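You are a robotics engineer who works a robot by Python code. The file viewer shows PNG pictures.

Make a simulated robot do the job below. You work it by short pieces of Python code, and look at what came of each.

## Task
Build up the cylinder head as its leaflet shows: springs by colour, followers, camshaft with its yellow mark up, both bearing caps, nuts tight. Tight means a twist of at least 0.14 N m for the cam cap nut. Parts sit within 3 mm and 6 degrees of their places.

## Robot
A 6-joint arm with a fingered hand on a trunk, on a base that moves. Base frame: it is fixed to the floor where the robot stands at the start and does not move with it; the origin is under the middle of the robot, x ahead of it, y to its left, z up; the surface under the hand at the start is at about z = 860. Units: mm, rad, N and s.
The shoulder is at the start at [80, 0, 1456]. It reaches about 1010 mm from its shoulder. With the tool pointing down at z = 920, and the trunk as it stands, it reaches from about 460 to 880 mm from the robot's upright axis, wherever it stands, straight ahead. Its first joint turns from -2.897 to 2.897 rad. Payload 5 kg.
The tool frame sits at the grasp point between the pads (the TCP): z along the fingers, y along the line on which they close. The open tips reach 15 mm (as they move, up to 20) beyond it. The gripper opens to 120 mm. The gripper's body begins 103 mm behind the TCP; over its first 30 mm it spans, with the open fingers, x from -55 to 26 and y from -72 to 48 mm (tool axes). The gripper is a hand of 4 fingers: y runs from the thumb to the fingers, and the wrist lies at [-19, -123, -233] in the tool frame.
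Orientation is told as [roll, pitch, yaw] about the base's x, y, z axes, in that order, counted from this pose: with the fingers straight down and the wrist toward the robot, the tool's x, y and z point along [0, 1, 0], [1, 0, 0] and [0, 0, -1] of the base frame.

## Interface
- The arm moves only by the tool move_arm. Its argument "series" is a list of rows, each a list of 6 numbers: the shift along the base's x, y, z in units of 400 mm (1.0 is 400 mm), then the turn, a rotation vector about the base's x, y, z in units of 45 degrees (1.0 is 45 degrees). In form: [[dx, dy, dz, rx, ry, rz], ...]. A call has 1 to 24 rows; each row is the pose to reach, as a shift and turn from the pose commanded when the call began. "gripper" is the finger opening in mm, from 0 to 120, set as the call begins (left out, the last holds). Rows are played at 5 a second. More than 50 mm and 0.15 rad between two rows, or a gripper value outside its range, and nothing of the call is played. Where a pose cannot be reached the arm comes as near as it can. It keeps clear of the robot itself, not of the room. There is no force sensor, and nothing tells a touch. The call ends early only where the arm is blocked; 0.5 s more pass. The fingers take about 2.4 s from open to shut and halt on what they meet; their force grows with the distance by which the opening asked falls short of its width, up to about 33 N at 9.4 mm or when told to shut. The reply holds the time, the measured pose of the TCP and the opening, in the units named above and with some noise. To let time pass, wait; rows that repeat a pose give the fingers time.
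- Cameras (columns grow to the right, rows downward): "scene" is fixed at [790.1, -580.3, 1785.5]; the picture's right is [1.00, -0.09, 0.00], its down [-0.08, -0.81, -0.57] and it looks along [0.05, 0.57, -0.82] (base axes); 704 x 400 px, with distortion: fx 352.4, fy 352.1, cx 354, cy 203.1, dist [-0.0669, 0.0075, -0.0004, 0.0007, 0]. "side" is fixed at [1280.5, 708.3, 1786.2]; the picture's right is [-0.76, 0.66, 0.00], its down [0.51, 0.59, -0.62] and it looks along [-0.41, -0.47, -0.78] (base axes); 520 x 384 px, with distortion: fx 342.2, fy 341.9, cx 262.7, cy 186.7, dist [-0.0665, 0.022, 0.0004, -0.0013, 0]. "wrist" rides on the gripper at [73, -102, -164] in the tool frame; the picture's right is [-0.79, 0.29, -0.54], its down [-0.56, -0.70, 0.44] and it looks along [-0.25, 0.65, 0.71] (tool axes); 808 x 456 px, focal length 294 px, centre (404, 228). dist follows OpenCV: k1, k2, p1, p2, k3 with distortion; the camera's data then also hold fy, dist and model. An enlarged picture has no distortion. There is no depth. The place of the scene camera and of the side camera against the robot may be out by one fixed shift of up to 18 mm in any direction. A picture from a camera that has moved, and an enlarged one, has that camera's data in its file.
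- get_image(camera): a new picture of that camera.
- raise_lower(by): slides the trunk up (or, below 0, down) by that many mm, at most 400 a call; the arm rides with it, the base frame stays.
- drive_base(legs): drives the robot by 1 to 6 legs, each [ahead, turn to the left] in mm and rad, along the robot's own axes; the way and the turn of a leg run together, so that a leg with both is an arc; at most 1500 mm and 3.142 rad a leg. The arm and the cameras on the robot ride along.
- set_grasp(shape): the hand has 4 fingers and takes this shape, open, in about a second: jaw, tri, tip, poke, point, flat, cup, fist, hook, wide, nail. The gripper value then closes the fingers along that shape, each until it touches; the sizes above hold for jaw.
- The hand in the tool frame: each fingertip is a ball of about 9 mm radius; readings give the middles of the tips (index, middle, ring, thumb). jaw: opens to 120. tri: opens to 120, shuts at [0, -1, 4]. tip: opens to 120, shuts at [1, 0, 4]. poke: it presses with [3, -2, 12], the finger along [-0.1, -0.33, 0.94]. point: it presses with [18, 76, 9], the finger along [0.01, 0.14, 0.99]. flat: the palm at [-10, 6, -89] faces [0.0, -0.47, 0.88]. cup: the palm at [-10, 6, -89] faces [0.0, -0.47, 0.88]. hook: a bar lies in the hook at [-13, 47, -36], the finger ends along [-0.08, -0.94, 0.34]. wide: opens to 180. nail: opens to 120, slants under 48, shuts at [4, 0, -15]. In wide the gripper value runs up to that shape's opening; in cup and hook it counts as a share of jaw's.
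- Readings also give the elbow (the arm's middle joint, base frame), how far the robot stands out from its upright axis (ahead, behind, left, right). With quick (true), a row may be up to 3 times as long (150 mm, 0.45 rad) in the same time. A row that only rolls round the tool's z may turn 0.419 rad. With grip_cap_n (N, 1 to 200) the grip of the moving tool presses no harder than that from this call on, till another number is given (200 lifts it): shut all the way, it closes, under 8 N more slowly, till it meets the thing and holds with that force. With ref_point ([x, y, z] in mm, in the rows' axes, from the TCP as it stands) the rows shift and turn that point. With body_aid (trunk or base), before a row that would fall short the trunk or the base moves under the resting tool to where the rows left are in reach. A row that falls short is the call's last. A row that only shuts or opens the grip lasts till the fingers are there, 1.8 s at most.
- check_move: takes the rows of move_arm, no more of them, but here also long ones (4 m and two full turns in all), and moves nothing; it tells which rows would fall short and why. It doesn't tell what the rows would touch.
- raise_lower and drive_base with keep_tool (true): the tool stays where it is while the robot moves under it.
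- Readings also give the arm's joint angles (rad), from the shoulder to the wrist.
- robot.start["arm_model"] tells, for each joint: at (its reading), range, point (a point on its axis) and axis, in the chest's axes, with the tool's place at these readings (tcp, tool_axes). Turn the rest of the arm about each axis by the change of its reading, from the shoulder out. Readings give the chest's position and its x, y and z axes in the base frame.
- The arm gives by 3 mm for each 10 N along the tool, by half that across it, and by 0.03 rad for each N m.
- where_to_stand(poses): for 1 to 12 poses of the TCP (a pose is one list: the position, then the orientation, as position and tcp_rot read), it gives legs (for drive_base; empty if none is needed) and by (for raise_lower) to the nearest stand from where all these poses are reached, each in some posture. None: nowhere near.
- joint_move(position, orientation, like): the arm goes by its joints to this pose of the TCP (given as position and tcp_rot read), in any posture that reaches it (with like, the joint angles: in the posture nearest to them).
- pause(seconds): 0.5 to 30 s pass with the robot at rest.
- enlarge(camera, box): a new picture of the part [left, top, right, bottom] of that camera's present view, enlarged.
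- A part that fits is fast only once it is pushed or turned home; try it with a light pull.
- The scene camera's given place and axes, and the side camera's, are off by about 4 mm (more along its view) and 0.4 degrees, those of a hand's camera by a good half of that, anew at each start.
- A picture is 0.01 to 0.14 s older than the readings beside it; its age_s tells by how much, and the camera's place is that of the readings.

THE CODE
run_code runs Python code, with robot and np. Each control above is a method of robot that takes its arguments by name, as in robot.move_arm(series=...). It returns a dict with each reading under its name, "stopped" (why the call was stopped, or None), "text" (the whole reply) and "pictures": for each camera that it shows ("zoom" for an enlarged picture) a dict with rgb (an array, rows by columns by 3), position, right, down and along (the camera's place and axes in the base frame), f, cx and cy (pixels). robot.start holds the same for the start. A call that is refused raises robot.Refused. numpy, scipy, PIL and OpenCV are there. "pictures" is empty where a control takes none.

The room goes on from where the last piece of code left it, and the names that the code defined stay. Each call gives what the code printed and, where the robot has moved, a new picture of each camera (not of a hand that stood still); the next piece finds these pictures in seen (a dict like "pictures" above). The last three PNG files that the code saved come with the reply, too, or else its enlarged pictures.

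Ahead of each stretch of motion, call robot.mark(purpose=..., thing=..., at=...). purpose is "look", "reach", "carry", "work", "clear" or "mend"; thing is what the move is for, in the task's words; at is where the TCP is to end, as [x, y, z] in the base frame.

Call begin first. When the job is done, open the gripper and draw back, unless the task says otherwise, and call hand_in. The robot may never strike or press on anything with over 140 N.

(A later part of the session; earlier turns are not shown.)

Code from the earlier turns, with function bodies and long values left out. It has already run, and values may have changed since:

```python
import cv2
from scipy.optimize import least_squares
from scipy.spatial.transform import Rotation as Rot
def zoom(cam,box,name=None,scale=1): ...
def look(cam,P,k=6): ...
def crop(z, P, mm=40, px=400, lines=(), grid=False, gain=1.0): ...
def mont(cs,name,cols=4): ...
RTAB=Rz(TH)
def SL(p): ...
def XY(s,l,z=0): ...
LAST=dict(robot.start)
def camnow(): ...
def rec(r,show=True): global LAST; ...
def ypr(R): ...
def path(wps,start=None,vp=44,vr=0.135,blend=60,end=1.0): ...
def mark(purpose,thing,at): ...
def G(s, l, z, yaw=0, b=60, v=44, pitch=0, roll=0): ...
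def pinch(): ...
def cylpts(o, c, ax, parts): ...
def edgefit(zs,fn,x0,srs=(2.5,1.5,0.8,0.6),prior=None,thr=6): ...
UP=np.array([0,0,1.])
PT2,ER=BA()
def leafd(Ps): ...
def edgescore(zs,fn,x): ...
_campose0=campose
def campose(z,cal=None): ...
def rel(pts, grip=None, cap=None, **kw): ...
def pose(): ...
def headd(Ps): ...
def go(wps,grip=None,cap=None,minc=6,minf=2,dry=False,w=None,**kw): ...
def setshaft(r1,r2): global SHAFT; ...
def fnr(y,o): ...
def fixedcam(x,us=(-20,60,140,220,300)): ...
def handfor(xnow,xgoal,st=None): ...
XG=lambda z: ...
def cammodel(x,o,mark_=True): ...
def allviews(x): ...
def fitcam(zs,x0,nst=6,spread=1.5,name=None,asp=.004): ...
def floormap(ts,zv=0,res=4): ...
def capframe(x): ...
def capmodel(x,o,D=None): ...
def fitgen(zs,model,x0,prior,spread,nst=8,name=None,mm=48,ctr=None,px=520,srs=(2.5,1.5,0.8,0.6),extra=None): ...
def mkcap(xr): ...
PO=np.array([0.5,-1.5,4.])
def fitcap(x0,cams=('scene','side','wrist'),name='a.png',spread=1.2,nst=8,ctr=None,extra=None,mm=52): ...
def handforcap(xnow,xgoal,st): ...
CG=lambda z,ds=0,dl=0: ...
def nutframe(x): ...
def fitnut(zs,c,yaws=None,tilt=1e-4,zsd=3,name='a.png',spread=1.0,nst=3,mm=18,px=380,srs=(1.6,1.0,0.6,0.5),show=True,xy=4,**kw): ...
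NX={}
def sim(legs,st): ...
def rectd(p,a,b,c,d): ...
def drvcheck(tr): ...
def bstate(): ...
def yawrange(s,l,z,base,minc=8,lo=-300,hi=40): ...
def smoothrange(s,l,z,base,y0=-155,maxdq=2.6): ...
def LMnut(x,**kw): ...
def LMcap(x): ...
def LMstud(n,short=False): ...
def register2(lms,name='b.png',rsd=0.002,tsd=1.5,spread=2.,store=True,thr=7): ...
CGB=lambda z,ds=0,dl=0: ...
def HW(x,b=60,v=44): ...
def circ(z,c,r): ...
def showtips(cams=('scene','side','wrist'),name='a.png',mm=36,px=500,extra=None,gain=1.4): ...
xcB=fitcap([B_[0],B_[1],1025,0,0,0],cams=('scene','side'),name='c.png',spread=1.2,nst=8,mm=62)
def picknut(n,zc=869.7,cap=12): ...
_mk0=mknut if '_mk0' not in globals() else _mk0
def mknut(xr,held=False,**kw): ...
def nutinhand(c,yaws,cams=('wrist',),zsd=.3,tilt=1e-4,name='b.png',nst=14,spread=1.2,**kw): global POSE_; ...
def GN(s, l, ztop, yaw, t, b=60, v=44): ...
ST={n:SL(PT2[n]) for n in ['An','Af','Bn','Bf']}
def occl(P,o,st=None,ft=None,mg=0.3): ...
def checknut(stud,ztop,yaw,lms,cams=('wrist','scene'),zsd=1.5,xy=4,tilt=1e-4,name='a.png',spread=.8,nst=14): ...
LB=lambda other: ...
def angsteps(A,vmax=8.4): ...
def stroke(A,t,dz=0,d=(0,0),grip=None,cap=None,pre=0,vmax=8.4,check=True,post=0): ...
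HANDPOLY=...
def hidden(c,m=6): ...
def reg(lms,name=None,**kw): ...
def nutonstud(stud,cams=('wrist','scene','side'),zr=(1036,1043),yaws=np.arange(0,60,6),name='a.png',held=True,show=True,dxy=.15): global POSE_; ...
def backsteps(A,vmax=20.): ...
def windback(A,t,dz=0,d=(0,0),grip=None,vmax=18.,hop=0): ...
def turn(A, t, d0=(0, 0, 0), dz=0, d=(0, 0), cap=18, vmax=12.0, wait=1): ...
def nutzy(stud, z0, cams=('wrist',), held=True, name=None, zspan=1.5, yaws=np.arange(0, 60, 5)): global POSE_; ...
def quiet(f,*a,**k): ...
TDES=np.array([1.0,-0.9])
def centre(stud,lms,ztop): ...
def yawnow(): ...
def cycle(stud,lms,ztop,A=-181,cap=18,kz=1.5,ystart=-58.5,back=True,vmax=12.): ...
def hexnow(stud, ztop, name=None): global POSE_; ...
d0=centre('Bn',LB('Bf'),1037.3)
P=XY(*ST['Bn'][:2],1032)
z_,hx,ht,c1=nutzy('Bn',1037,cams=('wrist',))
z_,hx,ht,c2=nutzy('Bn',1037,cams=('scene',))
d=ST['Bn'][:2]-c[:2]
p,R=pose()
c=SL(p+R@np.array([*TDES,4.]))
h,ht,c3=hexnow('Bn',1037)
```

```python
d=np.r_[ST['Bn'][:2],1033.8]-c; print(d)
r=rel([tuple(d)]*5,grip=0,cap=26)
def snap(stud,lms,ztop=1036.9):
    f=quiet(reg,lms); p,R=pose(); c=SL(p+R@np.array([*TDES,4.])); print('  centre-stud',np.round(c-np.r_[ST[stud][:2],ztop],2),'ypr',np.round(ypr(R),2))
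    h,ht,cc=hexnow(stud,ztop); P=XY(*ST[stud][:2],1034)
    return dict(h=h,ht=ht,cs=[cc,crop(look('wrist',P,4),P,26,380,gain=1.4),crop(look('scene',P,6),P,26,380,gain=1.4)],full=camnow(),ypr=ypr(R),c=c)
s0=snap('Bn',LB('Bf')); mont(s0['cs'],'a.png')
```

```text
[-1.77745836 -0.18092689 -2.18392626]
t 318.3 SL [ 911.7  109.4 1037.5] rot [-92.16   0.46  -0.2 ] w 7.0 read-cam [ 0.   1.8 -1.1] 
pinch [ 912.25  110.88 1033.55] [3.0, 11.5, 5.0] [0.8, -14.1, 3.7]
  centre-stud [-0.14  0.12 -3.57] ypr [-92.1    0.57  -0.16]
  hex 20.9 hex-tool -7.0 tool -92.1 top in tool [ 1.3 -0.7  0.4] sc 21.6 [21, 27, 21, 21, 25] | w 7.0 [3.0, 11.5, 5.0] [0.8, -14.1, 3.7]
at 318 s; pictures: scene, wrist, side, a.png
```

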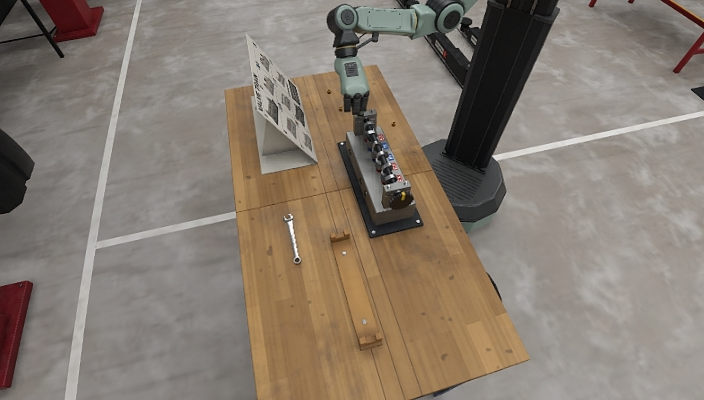

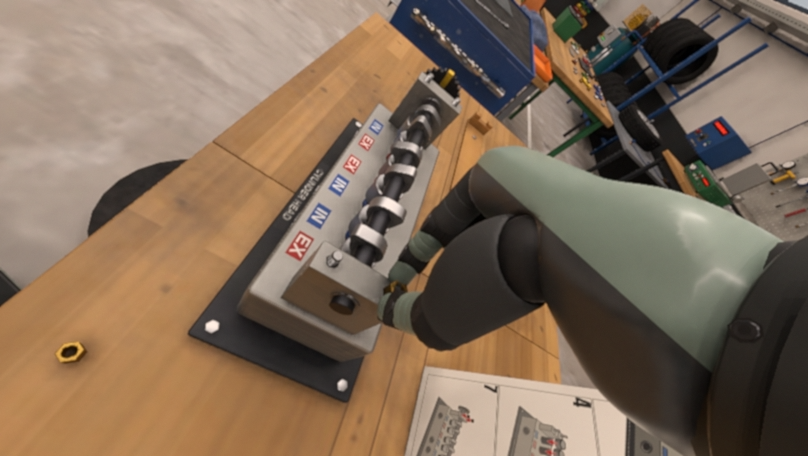

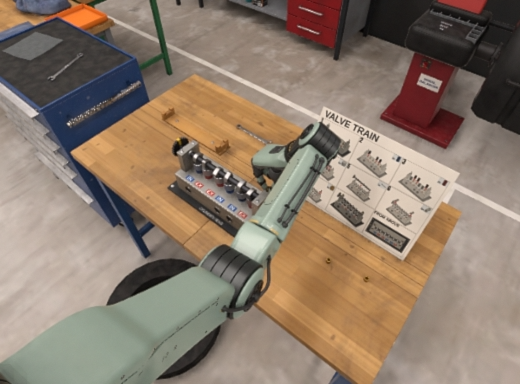

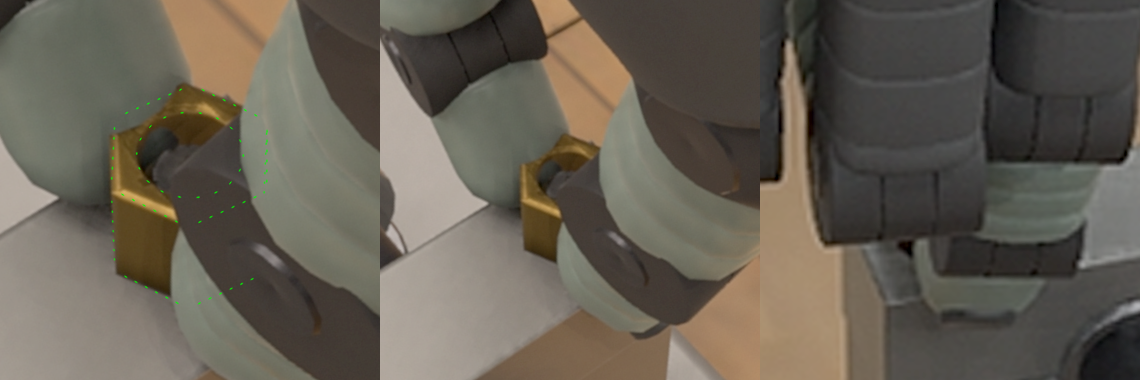

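```python
def twist(A,cap=200,n=5,dz=0):
    p,R=pose(); ref=R@np.array([*TDES,0.]); a=np.linspace(0,A,n+1)[1:]
    return rec(robot.move_arm(series=[[0,0,dz*x/A/400,0,0,float(x/45)] for x in a],ref_point=[float(x) for x in ref],grip_cap_n=float(cap)))
r=twist(-20)
s1=snap('Bn',LB('Bf')); mont(s0['cs']+s1['cs'],'a.png',3)
```

```text
t 319.7 SL [ 913.7  109.9 1036.9] rot [-112.01    0.07    0.17] w 5.4 read-cam [ 0.6  0.3 -0.5] 
  centre-stud [ 0.89 -1.69 -5.81] ypr [-112.03    0.11    0.24]
  hex 23.2 hex-tool 15.2 tool -112.0 top in tool [-0.1 -2.3 -1.6] sc 21.4 [23, 24, 24, 24, 22] | w 5.4 [2.8, 11.0, 5.2] [-3.6, -13.6, 3.9]
at 320 s; pictures: scene, wrist, side, a.png
```

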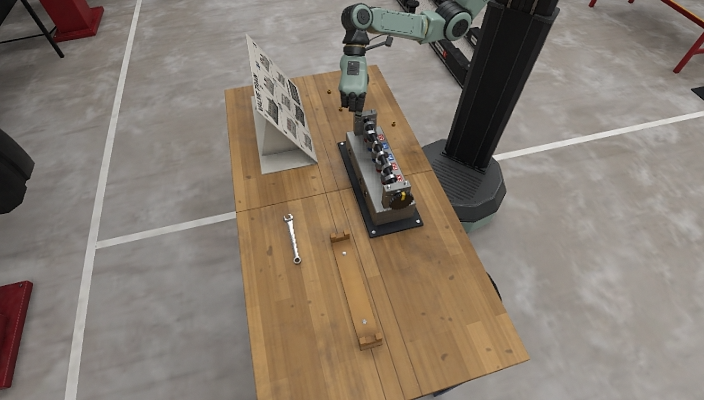

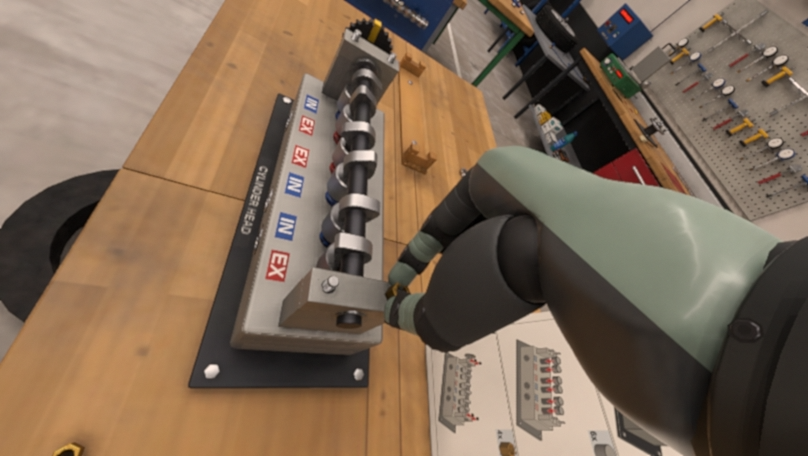

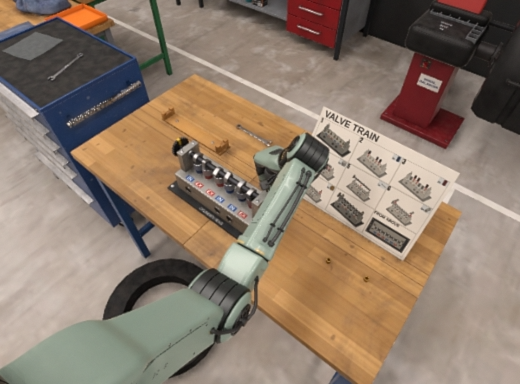

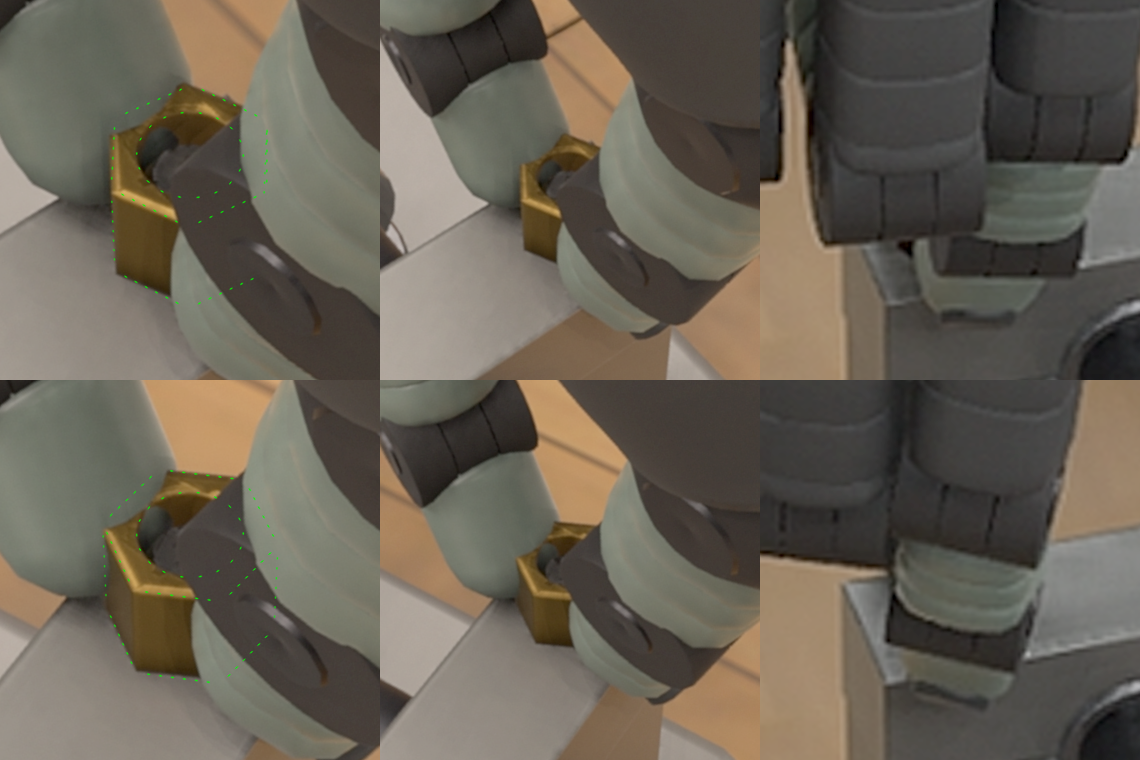

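```python
r=twist(-10,n=3)
s2=snap('Bn',LB('Bf')); mont(s1['cs']+s2['cs'],'a.png',3)
def tiles():
    return [zoom('wrist',b) for b in ([0,0,270,152],[270,0,540,152],[540,0,808,152],[0,152,270,304],[0,304,270,456],[270,304,540,456])]
TL=tiles(); POSL=pose(); RAWL=dict(LAST)
```

```text
t 320.6 SL [ 912.7  108.9 1036.1] rot [-121.56   -0.15    0.26] w 5.0 read-cam [1.8 0.9 0.4] 
  centre-stud [ 0.62 -2.55 -7.13] ypr [-121.59   -0.09    0.33]
  hex 24.9 hex-tool 26.5 tool -121.6 top in tool [-0.3 -3.2 -2.7] sc 21.2 [25, 25, 25, 26, 25] | w 5.0 [4.3, 10.6, 4.7] [-5.9, -13.0, 3.3]
at 321 s; pictures: scene, wrist, side, a.png
```

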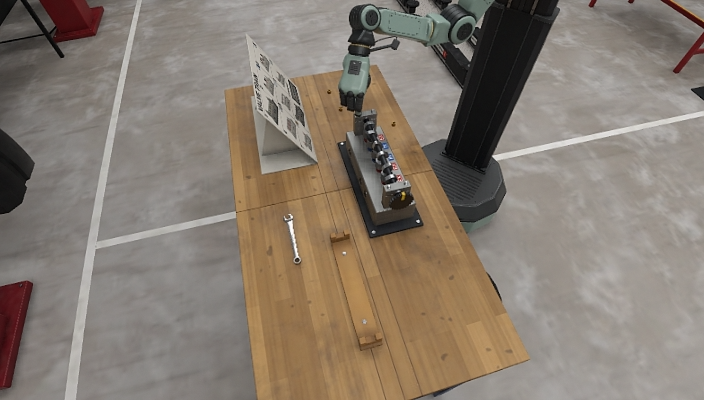

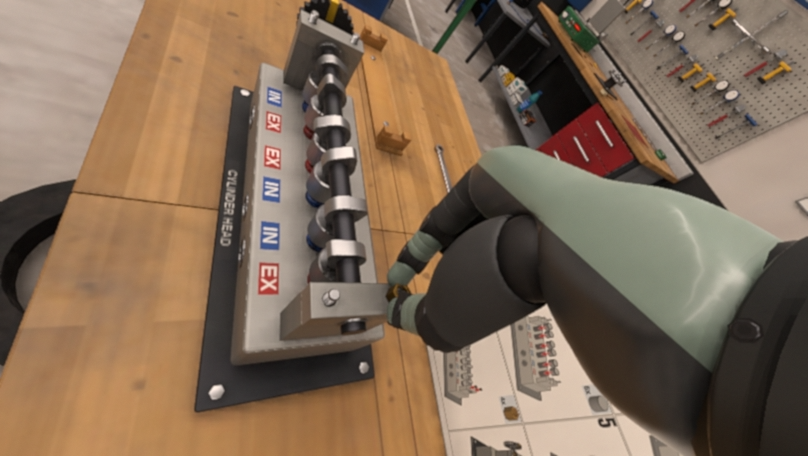

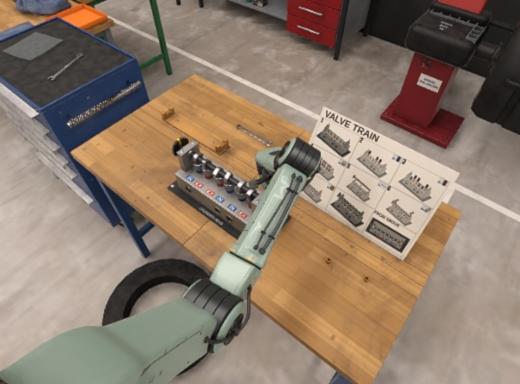

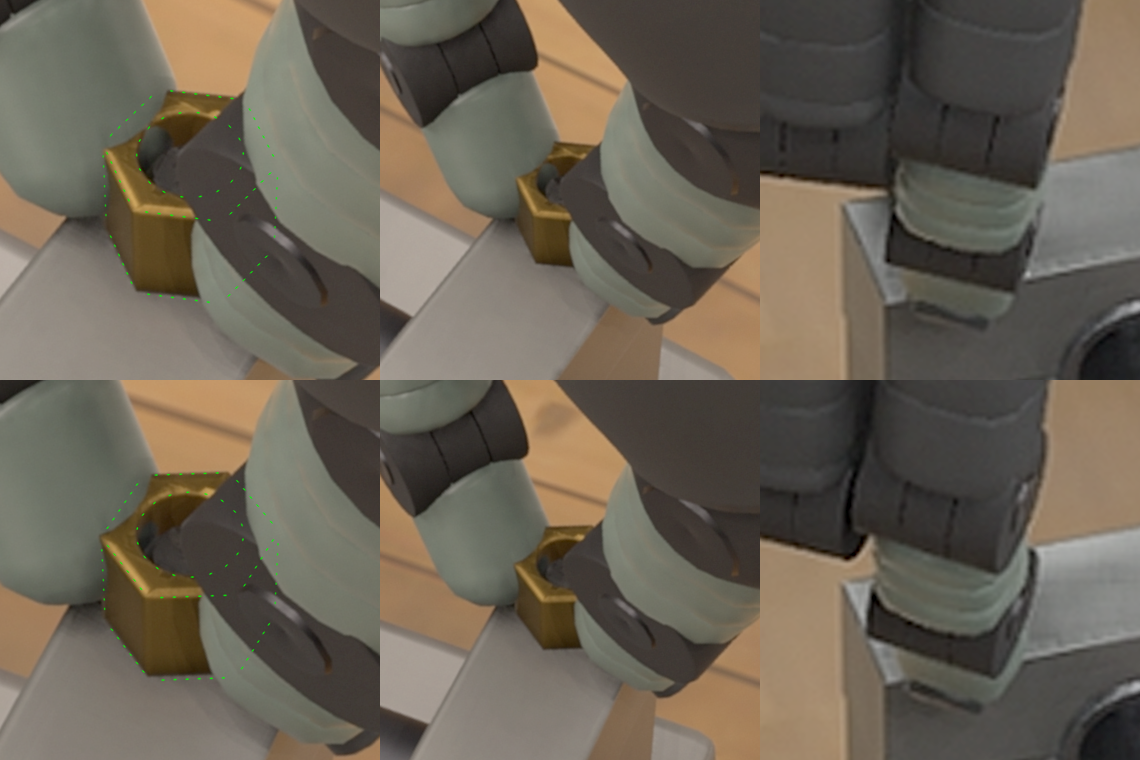

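```python
mark('clear','cam cap nut',pose()[0])
r=rel([(0,0,0)],grip=30)
TU=tiles()
def springback(TA,TB):
    # small camera motion between two sets of tiles, from tracked features with rough depths
    rowsA=[];rowsb=[]
    for a,b in zip(TA,TB):
        ga,gb=[cv2.cvtColor(np.ascontiguousarray(z['rgb']).astype(np.uint8),cv2.COLOR_RGB2GRAY) for z in (a,b)]
        ga,gb=[cv2.GaussianBlur(g,(0,0),1.0) for g in (ga,gb)]
        pa=cv2.goodFeaturesToTrack(ga,150,.02,14)
        if pa is None: continue
        pb,st_,er=cv2.calcOpticalFlowPyrLK(ga,gb,pa,None,winSize=(25,25),maxLevel=3); pc,st2,_=cv2.calcOpticalFlowPyrLK(gb,ga,pb,None,winSize=(25,25),maxLevel=3)
        ok=(st_[:,0]==1)&(np.linalg.norm(pc-pa,axis=-1)[:,0]<.3)
        o,Rc=_campose0(a); Ra=a['_R']; 
        base=camnow(); Rb0=np.column_stack([base['right'],base['down'],base['along']]); Rb=np.column_stack([b['right'],b['down'],b['along']])
        Rrel=Rb0.T@Rb   # tile axes in the full picture's axes
        for u,v in zip(pa[ok,0],pb[ok,0]):
            da=np.array([(u[0]+.5-a['cx'])/a['f'],(u[1]+.5-a['cy'])/a['f'],1]); db=np.array([(v[0]+.5-b['cx'])/b['f'],(v[1]+.5-b['cy'])/b['f'],1])
            q=Rrel@da; uv=(404+294*q[0]/q[2],228+294*q[1]/q[2])
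            if cv2.pointPolygonTest(HANDPOLY,(float(uv[0]),float(uv[1])),True)>-18: continue
            da=Rc@da/np.linalg.norm(da); db=Rc@db/np.linalg.norm(db); dist=3000.
            if da[2]<-.05:
                dist=min(4000,-o[2]/da[2]); P=SL(o+da*(860-o[2])/da[2])
                if 485<P[0]<1143 and -665<P[1]<601: dist=(860-o[2])/da[2]
            ts=np.arange(100,700,4.)[:,None]; Ps=SL(o+ts*da); hit=np.where((headd(Ps)<1)|(leafd(Ps)<1)|((np.hypot(Ps[:,0]-939,Ps[:,2]-1000)<20)&(np.abs(Ps[:,1]+45)<190)))[0]
            if len(hit): dist=min(dist,ts[hit[0],0])
            rowsA.append((da,db,dist))
    DA=np.array([x[0] for x in rowsA]); DB=np.array([x[1] for x in rowsA]); D=np.array([x[2] for x in rowsA])
    def res(x):
        v=Rot.from_rotvec(x[3:]).inv().apply(DA*D[:,None]-x[:3]); v/=np.linalg.norm(v,axis=1,keepdims=True); return ((v-DB)/3e-4).ravel()
    s=least_squares(res,np.zeros(6),loss='soft_l1',x_scale=[1,1,1,.001,.001,.001]); s=least_squares(res,s.x,loss='cauchy',x_scale=[1,1,1,.001,.001,.001])
    p,R=pose(); dt=s.x[:3]+np.cross(s.x[3:],p+R@PO-o)
    print(len(D),'features, res %.2f'%np.median(np.abs(s.fun)),'pinch shift (tool)',np.round(R.T@dt,2),'turn deg (SL)',np.round(np.degrees(SL(s.x[3:])),3),'-> twist %.2f N m'%(-s.x[5]/0.03))
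    return s.x
sb=springback(TL,TU)
reg(LB('Bf')); h,ht,c3=hexnow('Bn',1037); z_,hx,ht,c2=nutzy('Bn',1037,cams=('wrist',)); mont([c3]+c2,'a.png'); print(pinch())
```

```text
t 322.3 SL [ 910.9  110.7 1036.8] rot [-122.19    0.42    0.01] w 29.8 read-cam [ 0.2  0.2 -0.8] 
pinch [ 912.14  111.69 1032.86] [0.9, 24.5, 4.9] [-1.0, -25.0, 4.5]
338 features, res 0.29 pinch shift (tool) [-3.32 -0.08 -0.09] turn deg (SL) [ 0.714 -0.092 -0.671] -> twist 0.39 N m
  lm [ 938.  111. 1015.] off [ 1.07 -1.41] sc 17.3 dist 212
  lm [ 963.  111. 1030.] off [ 0.96 -0.59] sc 21.0 dist 189
view fix SL [ 0.06 -1.06 -2.64] deg [ 0.01 -0.09 -0.02] res [0.25 0.25]
  hex 25.0 hex-tool 27.2 tool -122.2 top in tool [ 2.9 -2.8 -2.5] sc 23.2 [25, 25, 25, 25, 25] | w 29.8 [0.9, 24.5, 4.9] [-1.0, -25.0, 4.5]
  nut Bn top 1035.81 hex 25.1 hex-tool 27.3 side -0.25 res 0.48 sc 25
[ 912.4387265   110.69906139 1030.03794135]
at 322 s; pictures: scene, wrist, side, a.png
```

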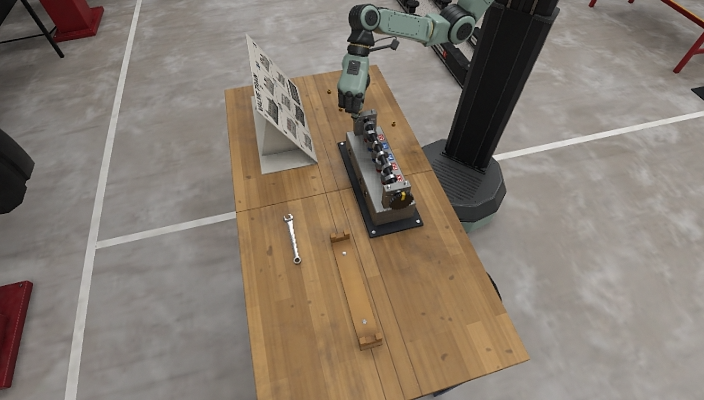

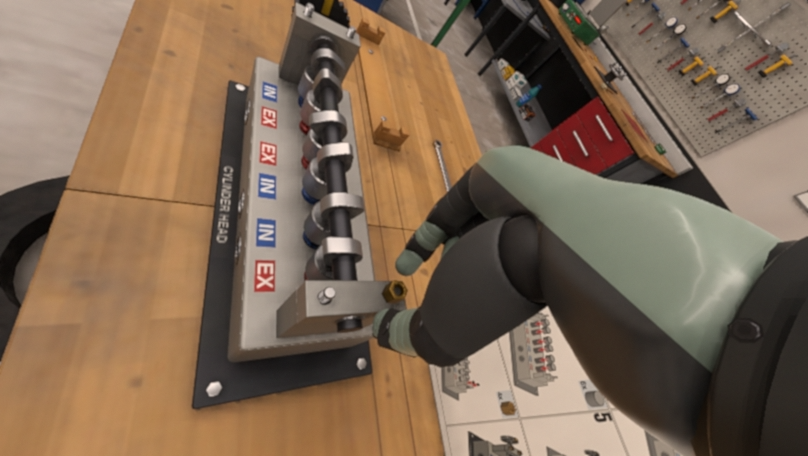

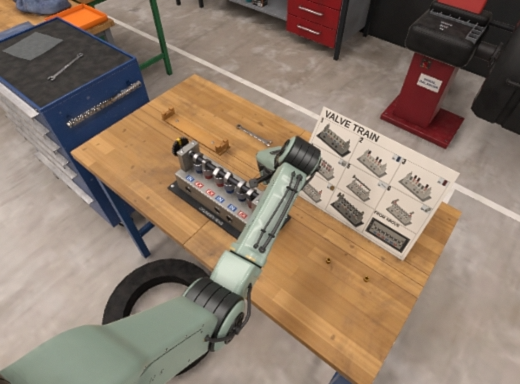

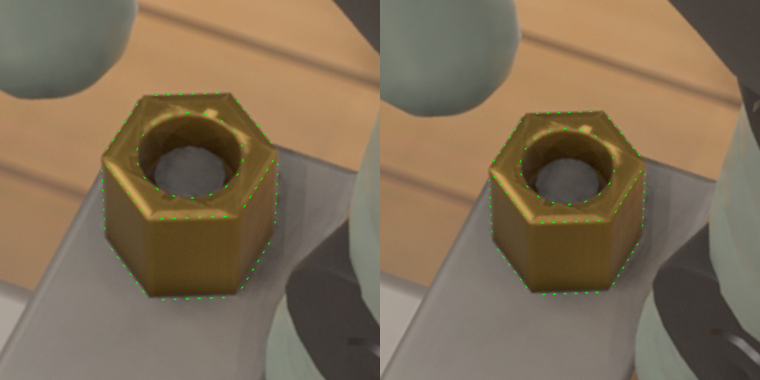

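```python
NB={'Bn':np.array([914.65,110.4,1036.9,np.radians(24.3),0,0])}
def tonut(n,ny,via,w=32):
    c=pinch(); y=yawnow()
    wps=[G(c[0],c[1],1062,y,b=14,v=25)]+via+[G(NX[n][0],NX[n][1]-3,925,ny,b=45),G(NX[n][0],NX[n][1],875,ny,v=20)]
    _,ps=path(wps); print([np.round(SL(p)).tolist() for p,R in ps])
    mark('reach','cam cap nut',wps[-1][0]); return go(wps,grip=w,w=w,minf=-9)
n='n2'; ny=np.degrees(NX[n][3])%60-180; print(ny)
tonut(n,ny,[G(912,215,1058,-130,b=60)])
f=reg([LMnut(NX['n2']),LMnut(NX['n3']),LMnut(NX['n4']),LMcap(xcB)],name='a.png')
print('nut-pinch',np.round(NX[n][:3]-pinch(),2),ypr(pose()[1]))
```

```text
-139.94656096205713
[[911.0, 110.0, 1046.0], [911.0, 119.0, 1065.0], [911.0, 156.0, 1064.0], [911.0, 196.0, 1058.0], [910.0, 232.0, 1037.0], [910.0, 261.0, 1008.0], [909.0, 288.0, 977.0], [909.0, 313.0, 947.0], [909.0, 326.0, 927.0], [909.0, 331.0, 909.0], [909.0, 333.0, 890.0], [909.0, 333.0, 879.0]]
12 rows clear [182, 197, 203, 199, 189, 175, 159, 145, 135, 126, 117, 112] max dq [0.07 0.03 0.   0.08 0.01 0.07 0.04]
fingers clear [12, 22, 27, 57, 85, 104, 123, 130, 120, 112, 103, 98]
t 325.2 SL [908.5 335.7 879.7] rot [-139.97    0.08   -0.27] w 31.5 read-cam [0.4 0.5 1.8] 
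pinch [909.99 336.29 875.7 ]
  lm [892. 450. 866.] off [-1.09 -0.02] sc 19.4 dist 251
view fix SL [ 0.6   0.8  -0.02] deg [ 0.01 -0.01 -0.01] res [0.01]
nut-pinch [-0.36 -3.1  -3.61] [-139.98440668    0.089294     -0.26860258]
at 325 s; pictures: scene, wrist, side, a.png
```

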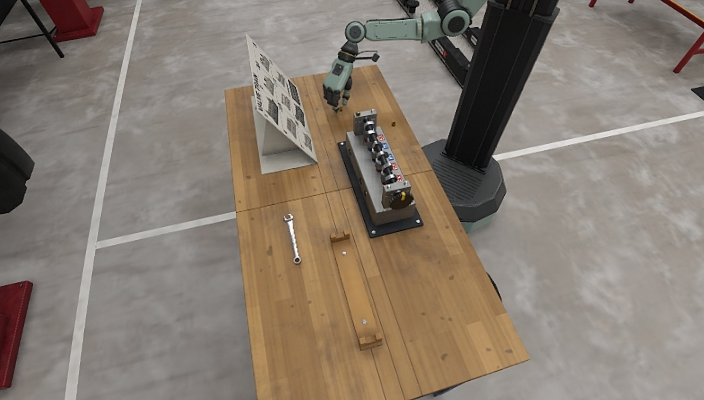

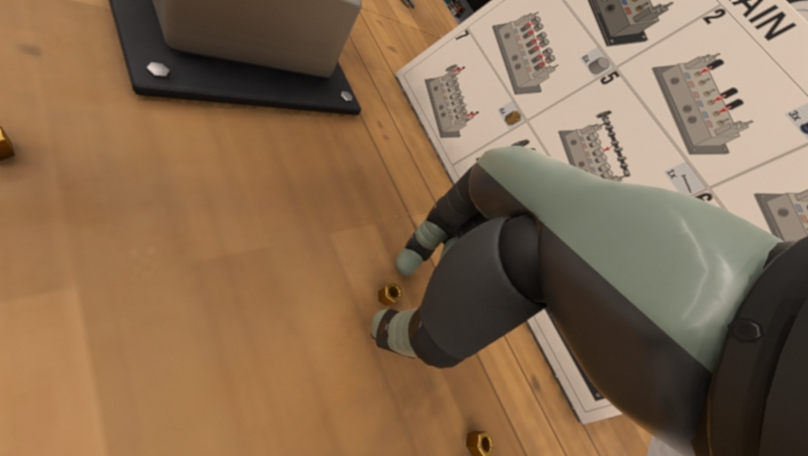

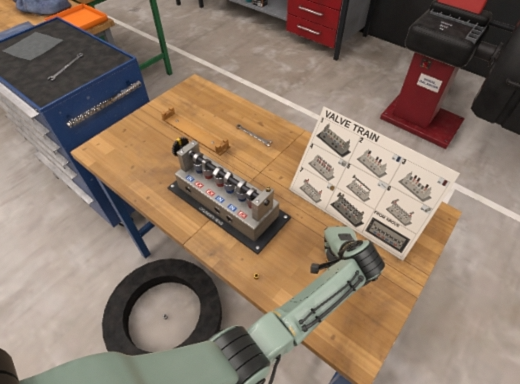

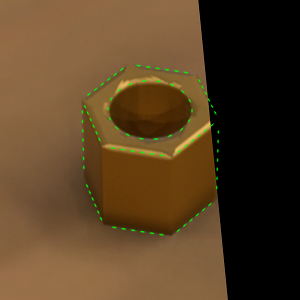

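```python
f=register2([LMnut(NX['n2']),LMnut(NX['n3'])],name='b.png',tsd=1.5,rsd=.002)
print('nut-pinch',np.round(NX[n][:3]-pinch(),2),ypr(pose()[1]))
def seated(stud,name='a.png',yaws=None):
    zs=[look(cam,XY(*ST[stud][:2],1031),6) for cam in ('scene','side')]
    return fitnut(zs,[*ST[stud][:2],1036.9],yaws=yaws,name=name,mm=22,px=480,nst=3,spread=.5)
NB['Bn']=seated('Bn')
```

```text
lm [910. 334. 866.] off [ 0.72 -0.41] sc 19.4 dist 217
  lm [892. 450. 866.] off [-1.09 -0.02] sc 19.6 dist 251
view fix SL [ 2.1  -0.52  2.13] deg [-0.02 -0.01 -0.06] res [0.12 0.13]
nut-pinch [-1.85 -1.79 -5.76] [-140.0284831     0.07164784   -0.24574674]
[ 914.79  110.45 1036.79] yaw 5.7 tilt [0. 0.] res 0.80 [57.7 57.6 57.6 57.5]
at 325 s; pictures: b.png, a.png
```

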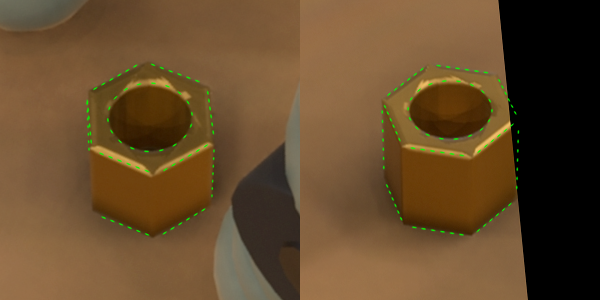

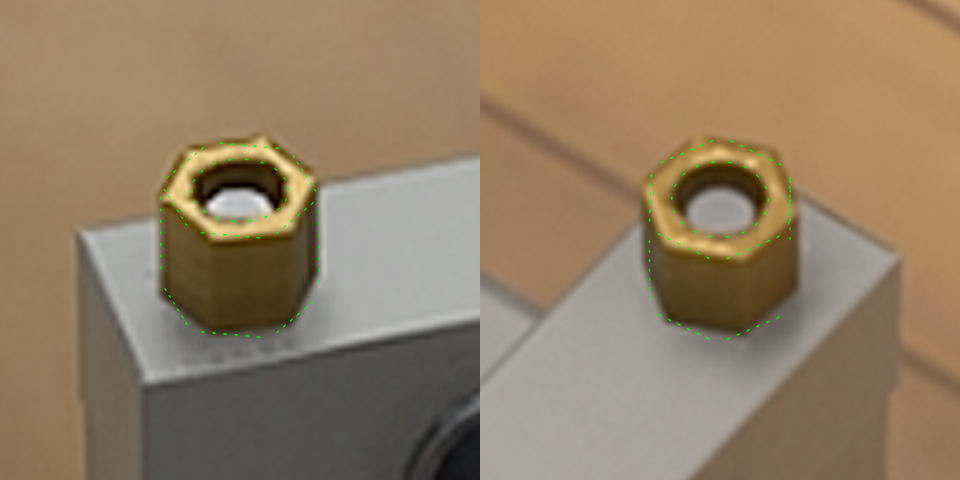

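```python
NB['Bn']=seated('Bn',yaws=[24],name='c.png')
FIX0=RTAB.T@RTAB@np.array([1.,0,.6])
f=register2([LMnut(NX['n2']),LMnut(NX['n3'])],name=None,tsd=.5,rsd=.002)
def picknut(n,zc=870.6,cap=12):
    p,R=pose(); d=np.r_[NX[n][:2],zc]-SL(p+R@np.array([1.0,-.3,4])); print('corr',np.round(d,2))
    mark('reach','cam cap nut',p+RTAB@d)
    return rel([tuple(d*[1,1,.7])]+[tuple(d)]*5,grip=0,cap=cap)
r=picknut('n2')
f=register2([LMnut(NX['n3'])],name=None,tsd=.7,rsd=.002)
xn,tn=nutinhand(NX['n2'],40,cams=('wrist',),zsd=.01,name='b.png'); print(pinch(),ypr(pose()[1]))
showtips(cams=('scene','wrist'));
```

```text
[ 914.79  110.49 1036.83] yaw 23.9 tilt [ 0. -0.] res 0.52 [57.5 57.4 57.2]
  lm [910. 334. 866.] off [ 0.73 -0.41] sc 19.6 dist 217
  lm [892. 450. 866.] off [-1.09 -0.01] sc 19.7 dist 251
view fix SL [ 1.57 -0.33  1.36] deg [-0.01 -0.   -0.05] res [0.36 0.31]
corr [-0.7  -0.83 -6.45]
t 326.9 SL [909.2 334.3 875.1] rot [-140.09   -0.03   -0.17] w 8.1 read-cam [ 0.5 -0.1 -0.1] 
pinch [910.71 334.87 871.07] [1.8, 11.9, 5.3] [-0.8, -15.1, 2.7]
view fix SL [1.  0.  0.6] deg [0. 0. 0.] res []
[911.13 335.4  872.04] yaw 45.1 tilt [ 0. -0.] res 0.32 [17.  17.  16.9 16.9]
nut top in tool [-0.28 -1.4   3.63] hex-tool yaw 5.2
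[911.70686896 334.86780691 871.66793666] [-140.0857693    -0.03010515   -0.17057051]
at 327 s; pictures: scene, wrist, side, c.png, b.png, a.png
```

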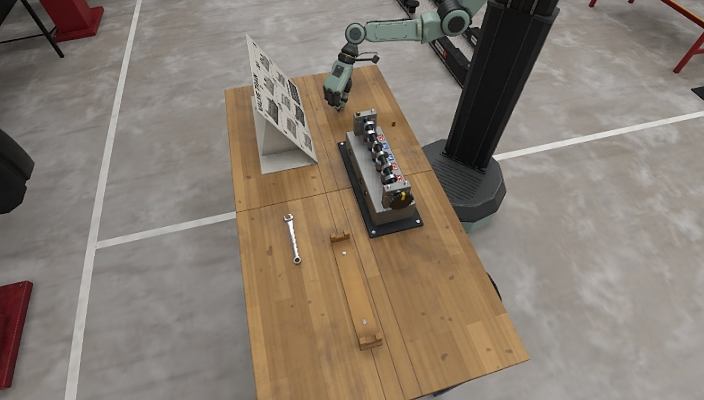

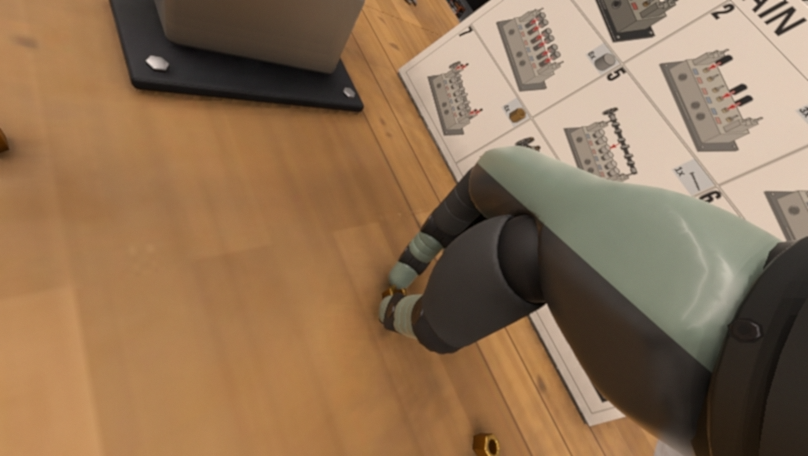

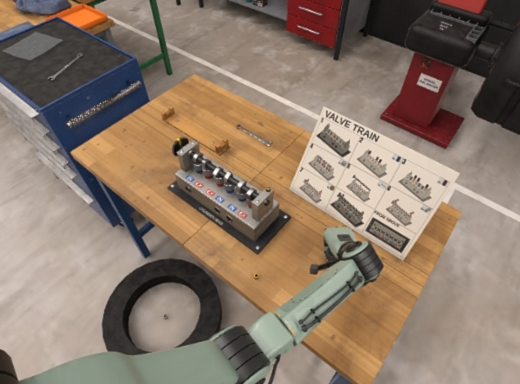

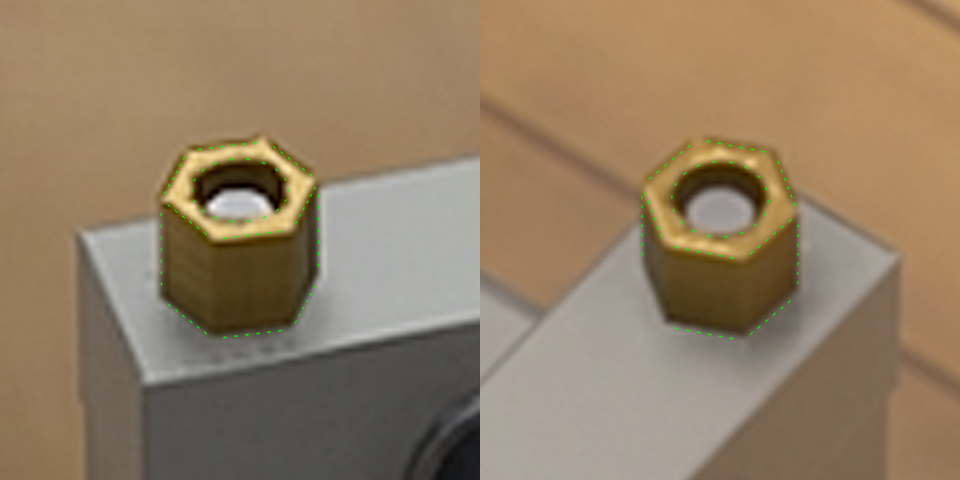

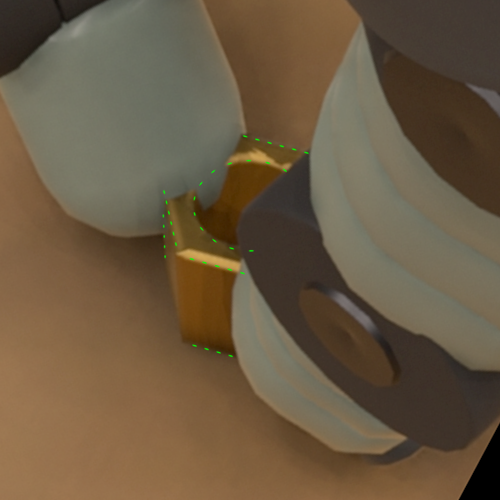

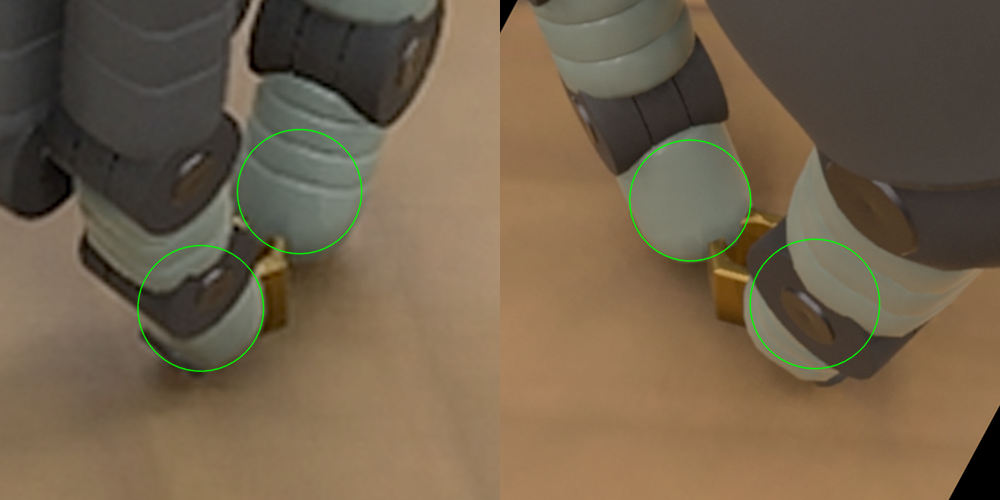

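```python
y0=ypr(pose()[1])[0]; sB=ST['Bf']
wps=[GN(xn[0],xn[1],895,y0,tn,b=10,v=10),GN(xn[0]+6,xn[1]-20,975,y0+20,tn,b=50),GN(955,180,1075,-80,tn,b=50),GN(*sB[:2],1068,-62,tn,b=12),GN(*sB[:2],1051,-62,tn,v=12)]
mark('carry','cam cap nut',wps[-1][0])
go(wps,w=13)
LBf=lambda:[LMcap(xcB),LMnut(NB['Bn']),LMnut(NX['n4']),LMnut(NX['n3'])]
f=reg(LBf(),name='c.png'); p,R=pose(); c=SL(p+R@tn); print('expected',c,ypr(R))
def hoverfit(stud,c,ht,cams=('wrist','scene','side')):
    x,t=nutinhand(c,(ypr(pose()[1])[0]+ht)%60,cams=cams,zsd=1.0,nst=16,spread=.7,name=None)
    full=_mk0(x); cs=[]
    for z in nutinhand.zs:
        P,T=full(x,campose(z)[0]); P2,T2=cylpts(campose(z)[0],PT2[stud],UP,[('s',4,-2,-9)])
        cs.append(crop(z,XY(*x[:3])-[0,0,10],20,500,[np.array([p_-t_*.12,p_+t_*.12]) for p_,t_ in zip(P,T)]+[(np.array([p_-t_*.1,p_+t_*.1]),(255,0,255)) for p_,t_ in zip(P2,T2)],gain=1.4))
    mont(cs,'a.png'); print('to stud',np.round(ST[stud]-x[:3],2)); return x,t
xn2,tn2=hoverfit('Bf',c,5)
```

```text
16 rows clear [116, 120, 125, 136, 153, 171, 187, 204, 222, 230, 223, 213, 201, None, 189, 184] max dq [0.05 0.04 0.   0.09 0.03 0.12 0.09]
fingers clear [101, 106, 111, 121, 136, 136, 119, 99, 83, 71, 56, 38, 26, 24, 18, 10]
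Traceback (most recent call last):
  File "code144", line 4, in <module>
    go(wps,w=13)
    ~~^^^^^^^^^^
  File "code52", line 17, in go
    if any(x is None or x<minc for x in c) or min(f)<minf: raise RuntimeError('clearance')
                                                           ^^^^^^^^^^^^^^^^^^^^^^^^^^^^^^^
RuntimeError: clearance
at 327 s; pictures: none, as the robot has not moved
```

```python
wps=[GN(xn[0],xn[1],895,y0,tn,b=10,v=10),GN(xn[0]+6,xn[1]-20,975,y0+18,tn,b=50),GN(955,180,1068,-86,tn,b=50),GN(*sB[:2],1063,-69,tn,b=12),GN(*sB[:2],1051,-64,tn,v=12)]
mark('carry','cam cap nut',wps[-1][0])
go(wps,w=13)
LBf=lambda:[LMcap(xcB),LMnut(NB['Bn']),LMnut(NX['n4']),LMnut(NX['n3'])]
f=reg(LBf(),name='c.png'); p,R=pose(); c=SL(p+R@tn); print('expected',c,ypr(R),LAST['joint angles'])
def hoverfit(stud,c,ht,cams=('wrist','scene','side')):
    x,t=nutinhand(c,(ypr(pose()[1])[0]+ht)%60,cams=cams,zsd=1.0,nst=16,spread=.7,name=None)
    full=_mk0(x); cs=[]
    for z in nutinhand.zs:
        P,T=full(x,campose(z)[0]); P2,T2=cylpts(campose(z)[0],PT2[stud],UP,[('s',4,-2,-9)])
        cs.append(crop(z,XY(*x[:3])-[0,0,10],20,500,[np.array([p_-t_*.12,p_+t_*.12]) for p_,t_ in zip(P,T)]+[(np.array([p_-t_*.1,p_+t_*.1]),(255,0,255)) for p_,t_ in zip(P2,T2)],gain=1.4))
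    mont(cs,'a.png'); print('to stud',np.round(ST[stud]-x[:3],2)); return x,t
xn2,tn2=hoverfit('Bf',c,5,cams=('wrist','scene'))
```

```text
15 rows clear [116, 120, 125, 137, 155, 173, 190, 208, 226, 225, 216, 203, 193, 186, 183] max dq [0.06 0.04 0.   0.07 0.03 0.12 0.08]
fingers clear [101, 106, 111, 121, 138, 133, 114, 91, 75, 60, 40, 23, 19, 14, 10]
t 330.3 SL [ 962.9  108.5 1055.4] rot [-63.85   0.     0.04] w 7.4 read-cam [ 0.2  1.7 -1.5] 
pinch [ 962.68  110.09 1051.44]
  lm [ 938.  111. 1015.] off [ 1.   -0.02] sc 16.4 dist 243
  lm [1080.  201.  866.] off [0.53 0.96] sc 26.8 dist 368
view fix SL [1.1  0.05 0.7 ] deg [0.02 0.03 0.04] res [0.02 0.02]
expected [ 963.12943695  109.75265143 1052.47996607] [-63.81085553   0.03113685   0.02716904] [0.562, 0.738, 0.0, 1.08, 0.668, -1.948, -1.655]
[ 963.27  109.75 1051.34] yaw 59.4 tilt [-0.  0.] res 0.60 [48.2 47.8 47.1 47.1]
nut top in tool [-0.16 -1.33  4.77] hex-tool yaw 3.2
to stud [ -0.74   0.76 -16.85]
at 330 s; pictures: scene, wrist, side, c.png, a.png
```

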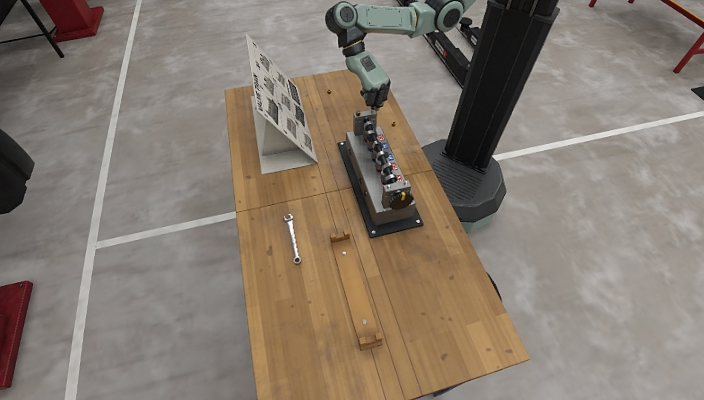

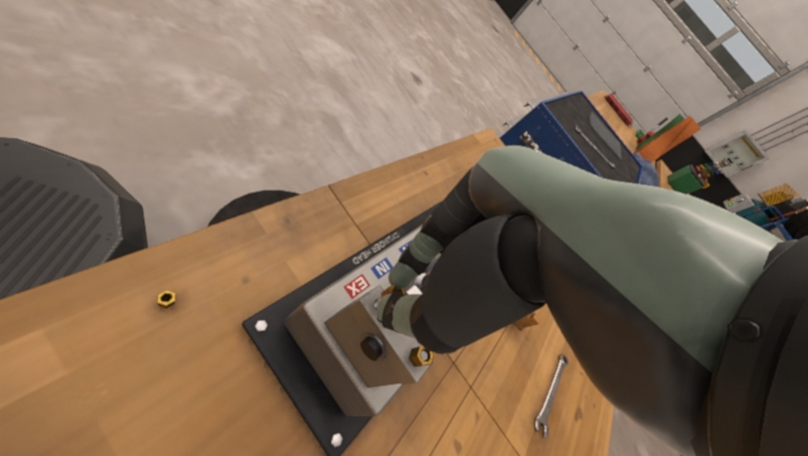

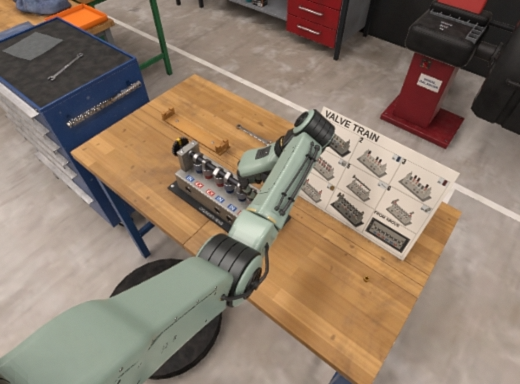

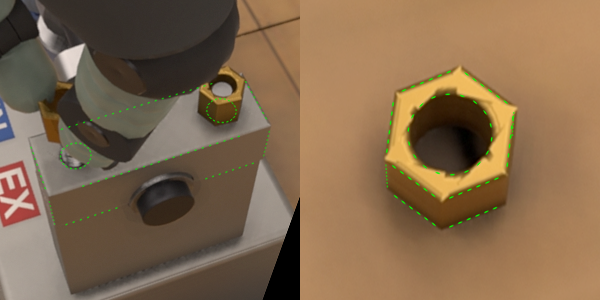

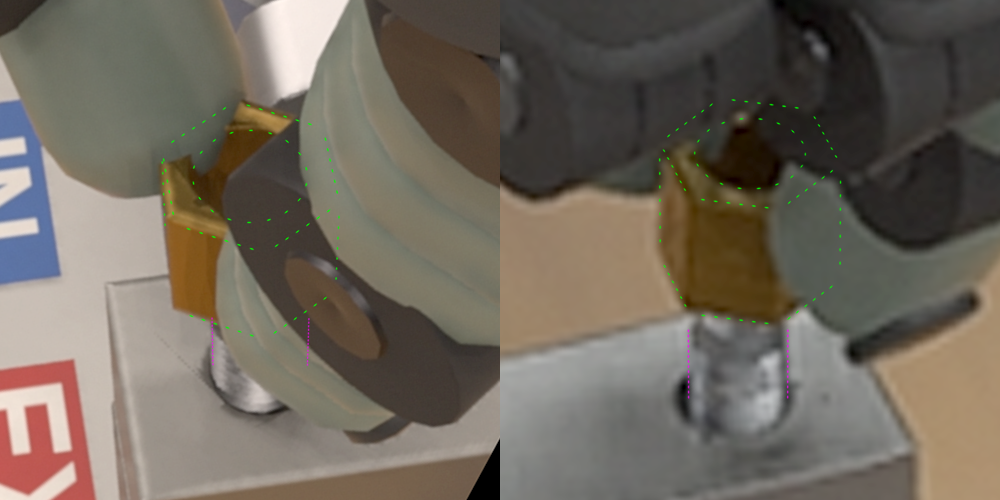

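```python
print(LAST['time'],LAST['gripper_width'],np.round(pinch(),2))
def setnut(stud,x,press=2.3):
    d=ST[stud][:2]+[.1,0]-x[:2]; h=x[2]-1046.5; tot=x[2]-1042.1+press; print('corr',np.round(d,2),round(tot,1))
    mark('carry','cam cap nut',pose()[0]+RTAB@np.array([d[0],d[1],-tot]))
    zs_=[min(1.5,h/2),max(h-.8,0),h+1.2,h+3.4,tot]
    return rel([(d[0],d[1],-z_) for z_ in zs_])
r=setnut('Bf',xn2)
reg(LBf()); print(pinch())
xn3,tn3=hoverfit('Bf',np.r_[ST['Bf'][:2],1042.1],3,cams=('wrist','scene'))
```

```text
330.3 7.4 [ 963.78  110.19 1052.11]
corr [-0.64  0.76] 11.5
t 331.7 SL [ 962.4  109.6 1045.1] rot [-63.97  -0.16  -0.1 ] w 6.4 read-cam [-0.3  1.5 -0.9] 
pinch [ 962.24  111.15 1041.11] [1.8, 11.9, 5.3] [0.5, -14.7, 3.7]
  lm [ 938.  111. 1015.] off [0.56 0.61] sc 12.1 dist 234
  lm [1080.  201.  866.] off [0.88 0.43] sc 26.1 dist 358
view fix SL [0.74 0.24 1.94] deg [0.06 0.09 0.12] res [0.06 0.06]
[ 962.96305059  111.53051639 1042.94405184]
[ 962.57  110.43 1041.9 ] yaw 56.5 tilt [0. 0.] res 0.39 [44.8 43.7 43.5 43.5]
nut top in tool [-0.34 -0.69  5.05] hex-tool yaw 0.4
to stud [-0.05  0.09 -7.41]
at 332 s; pictures: scene, wrist, side, a.png
```

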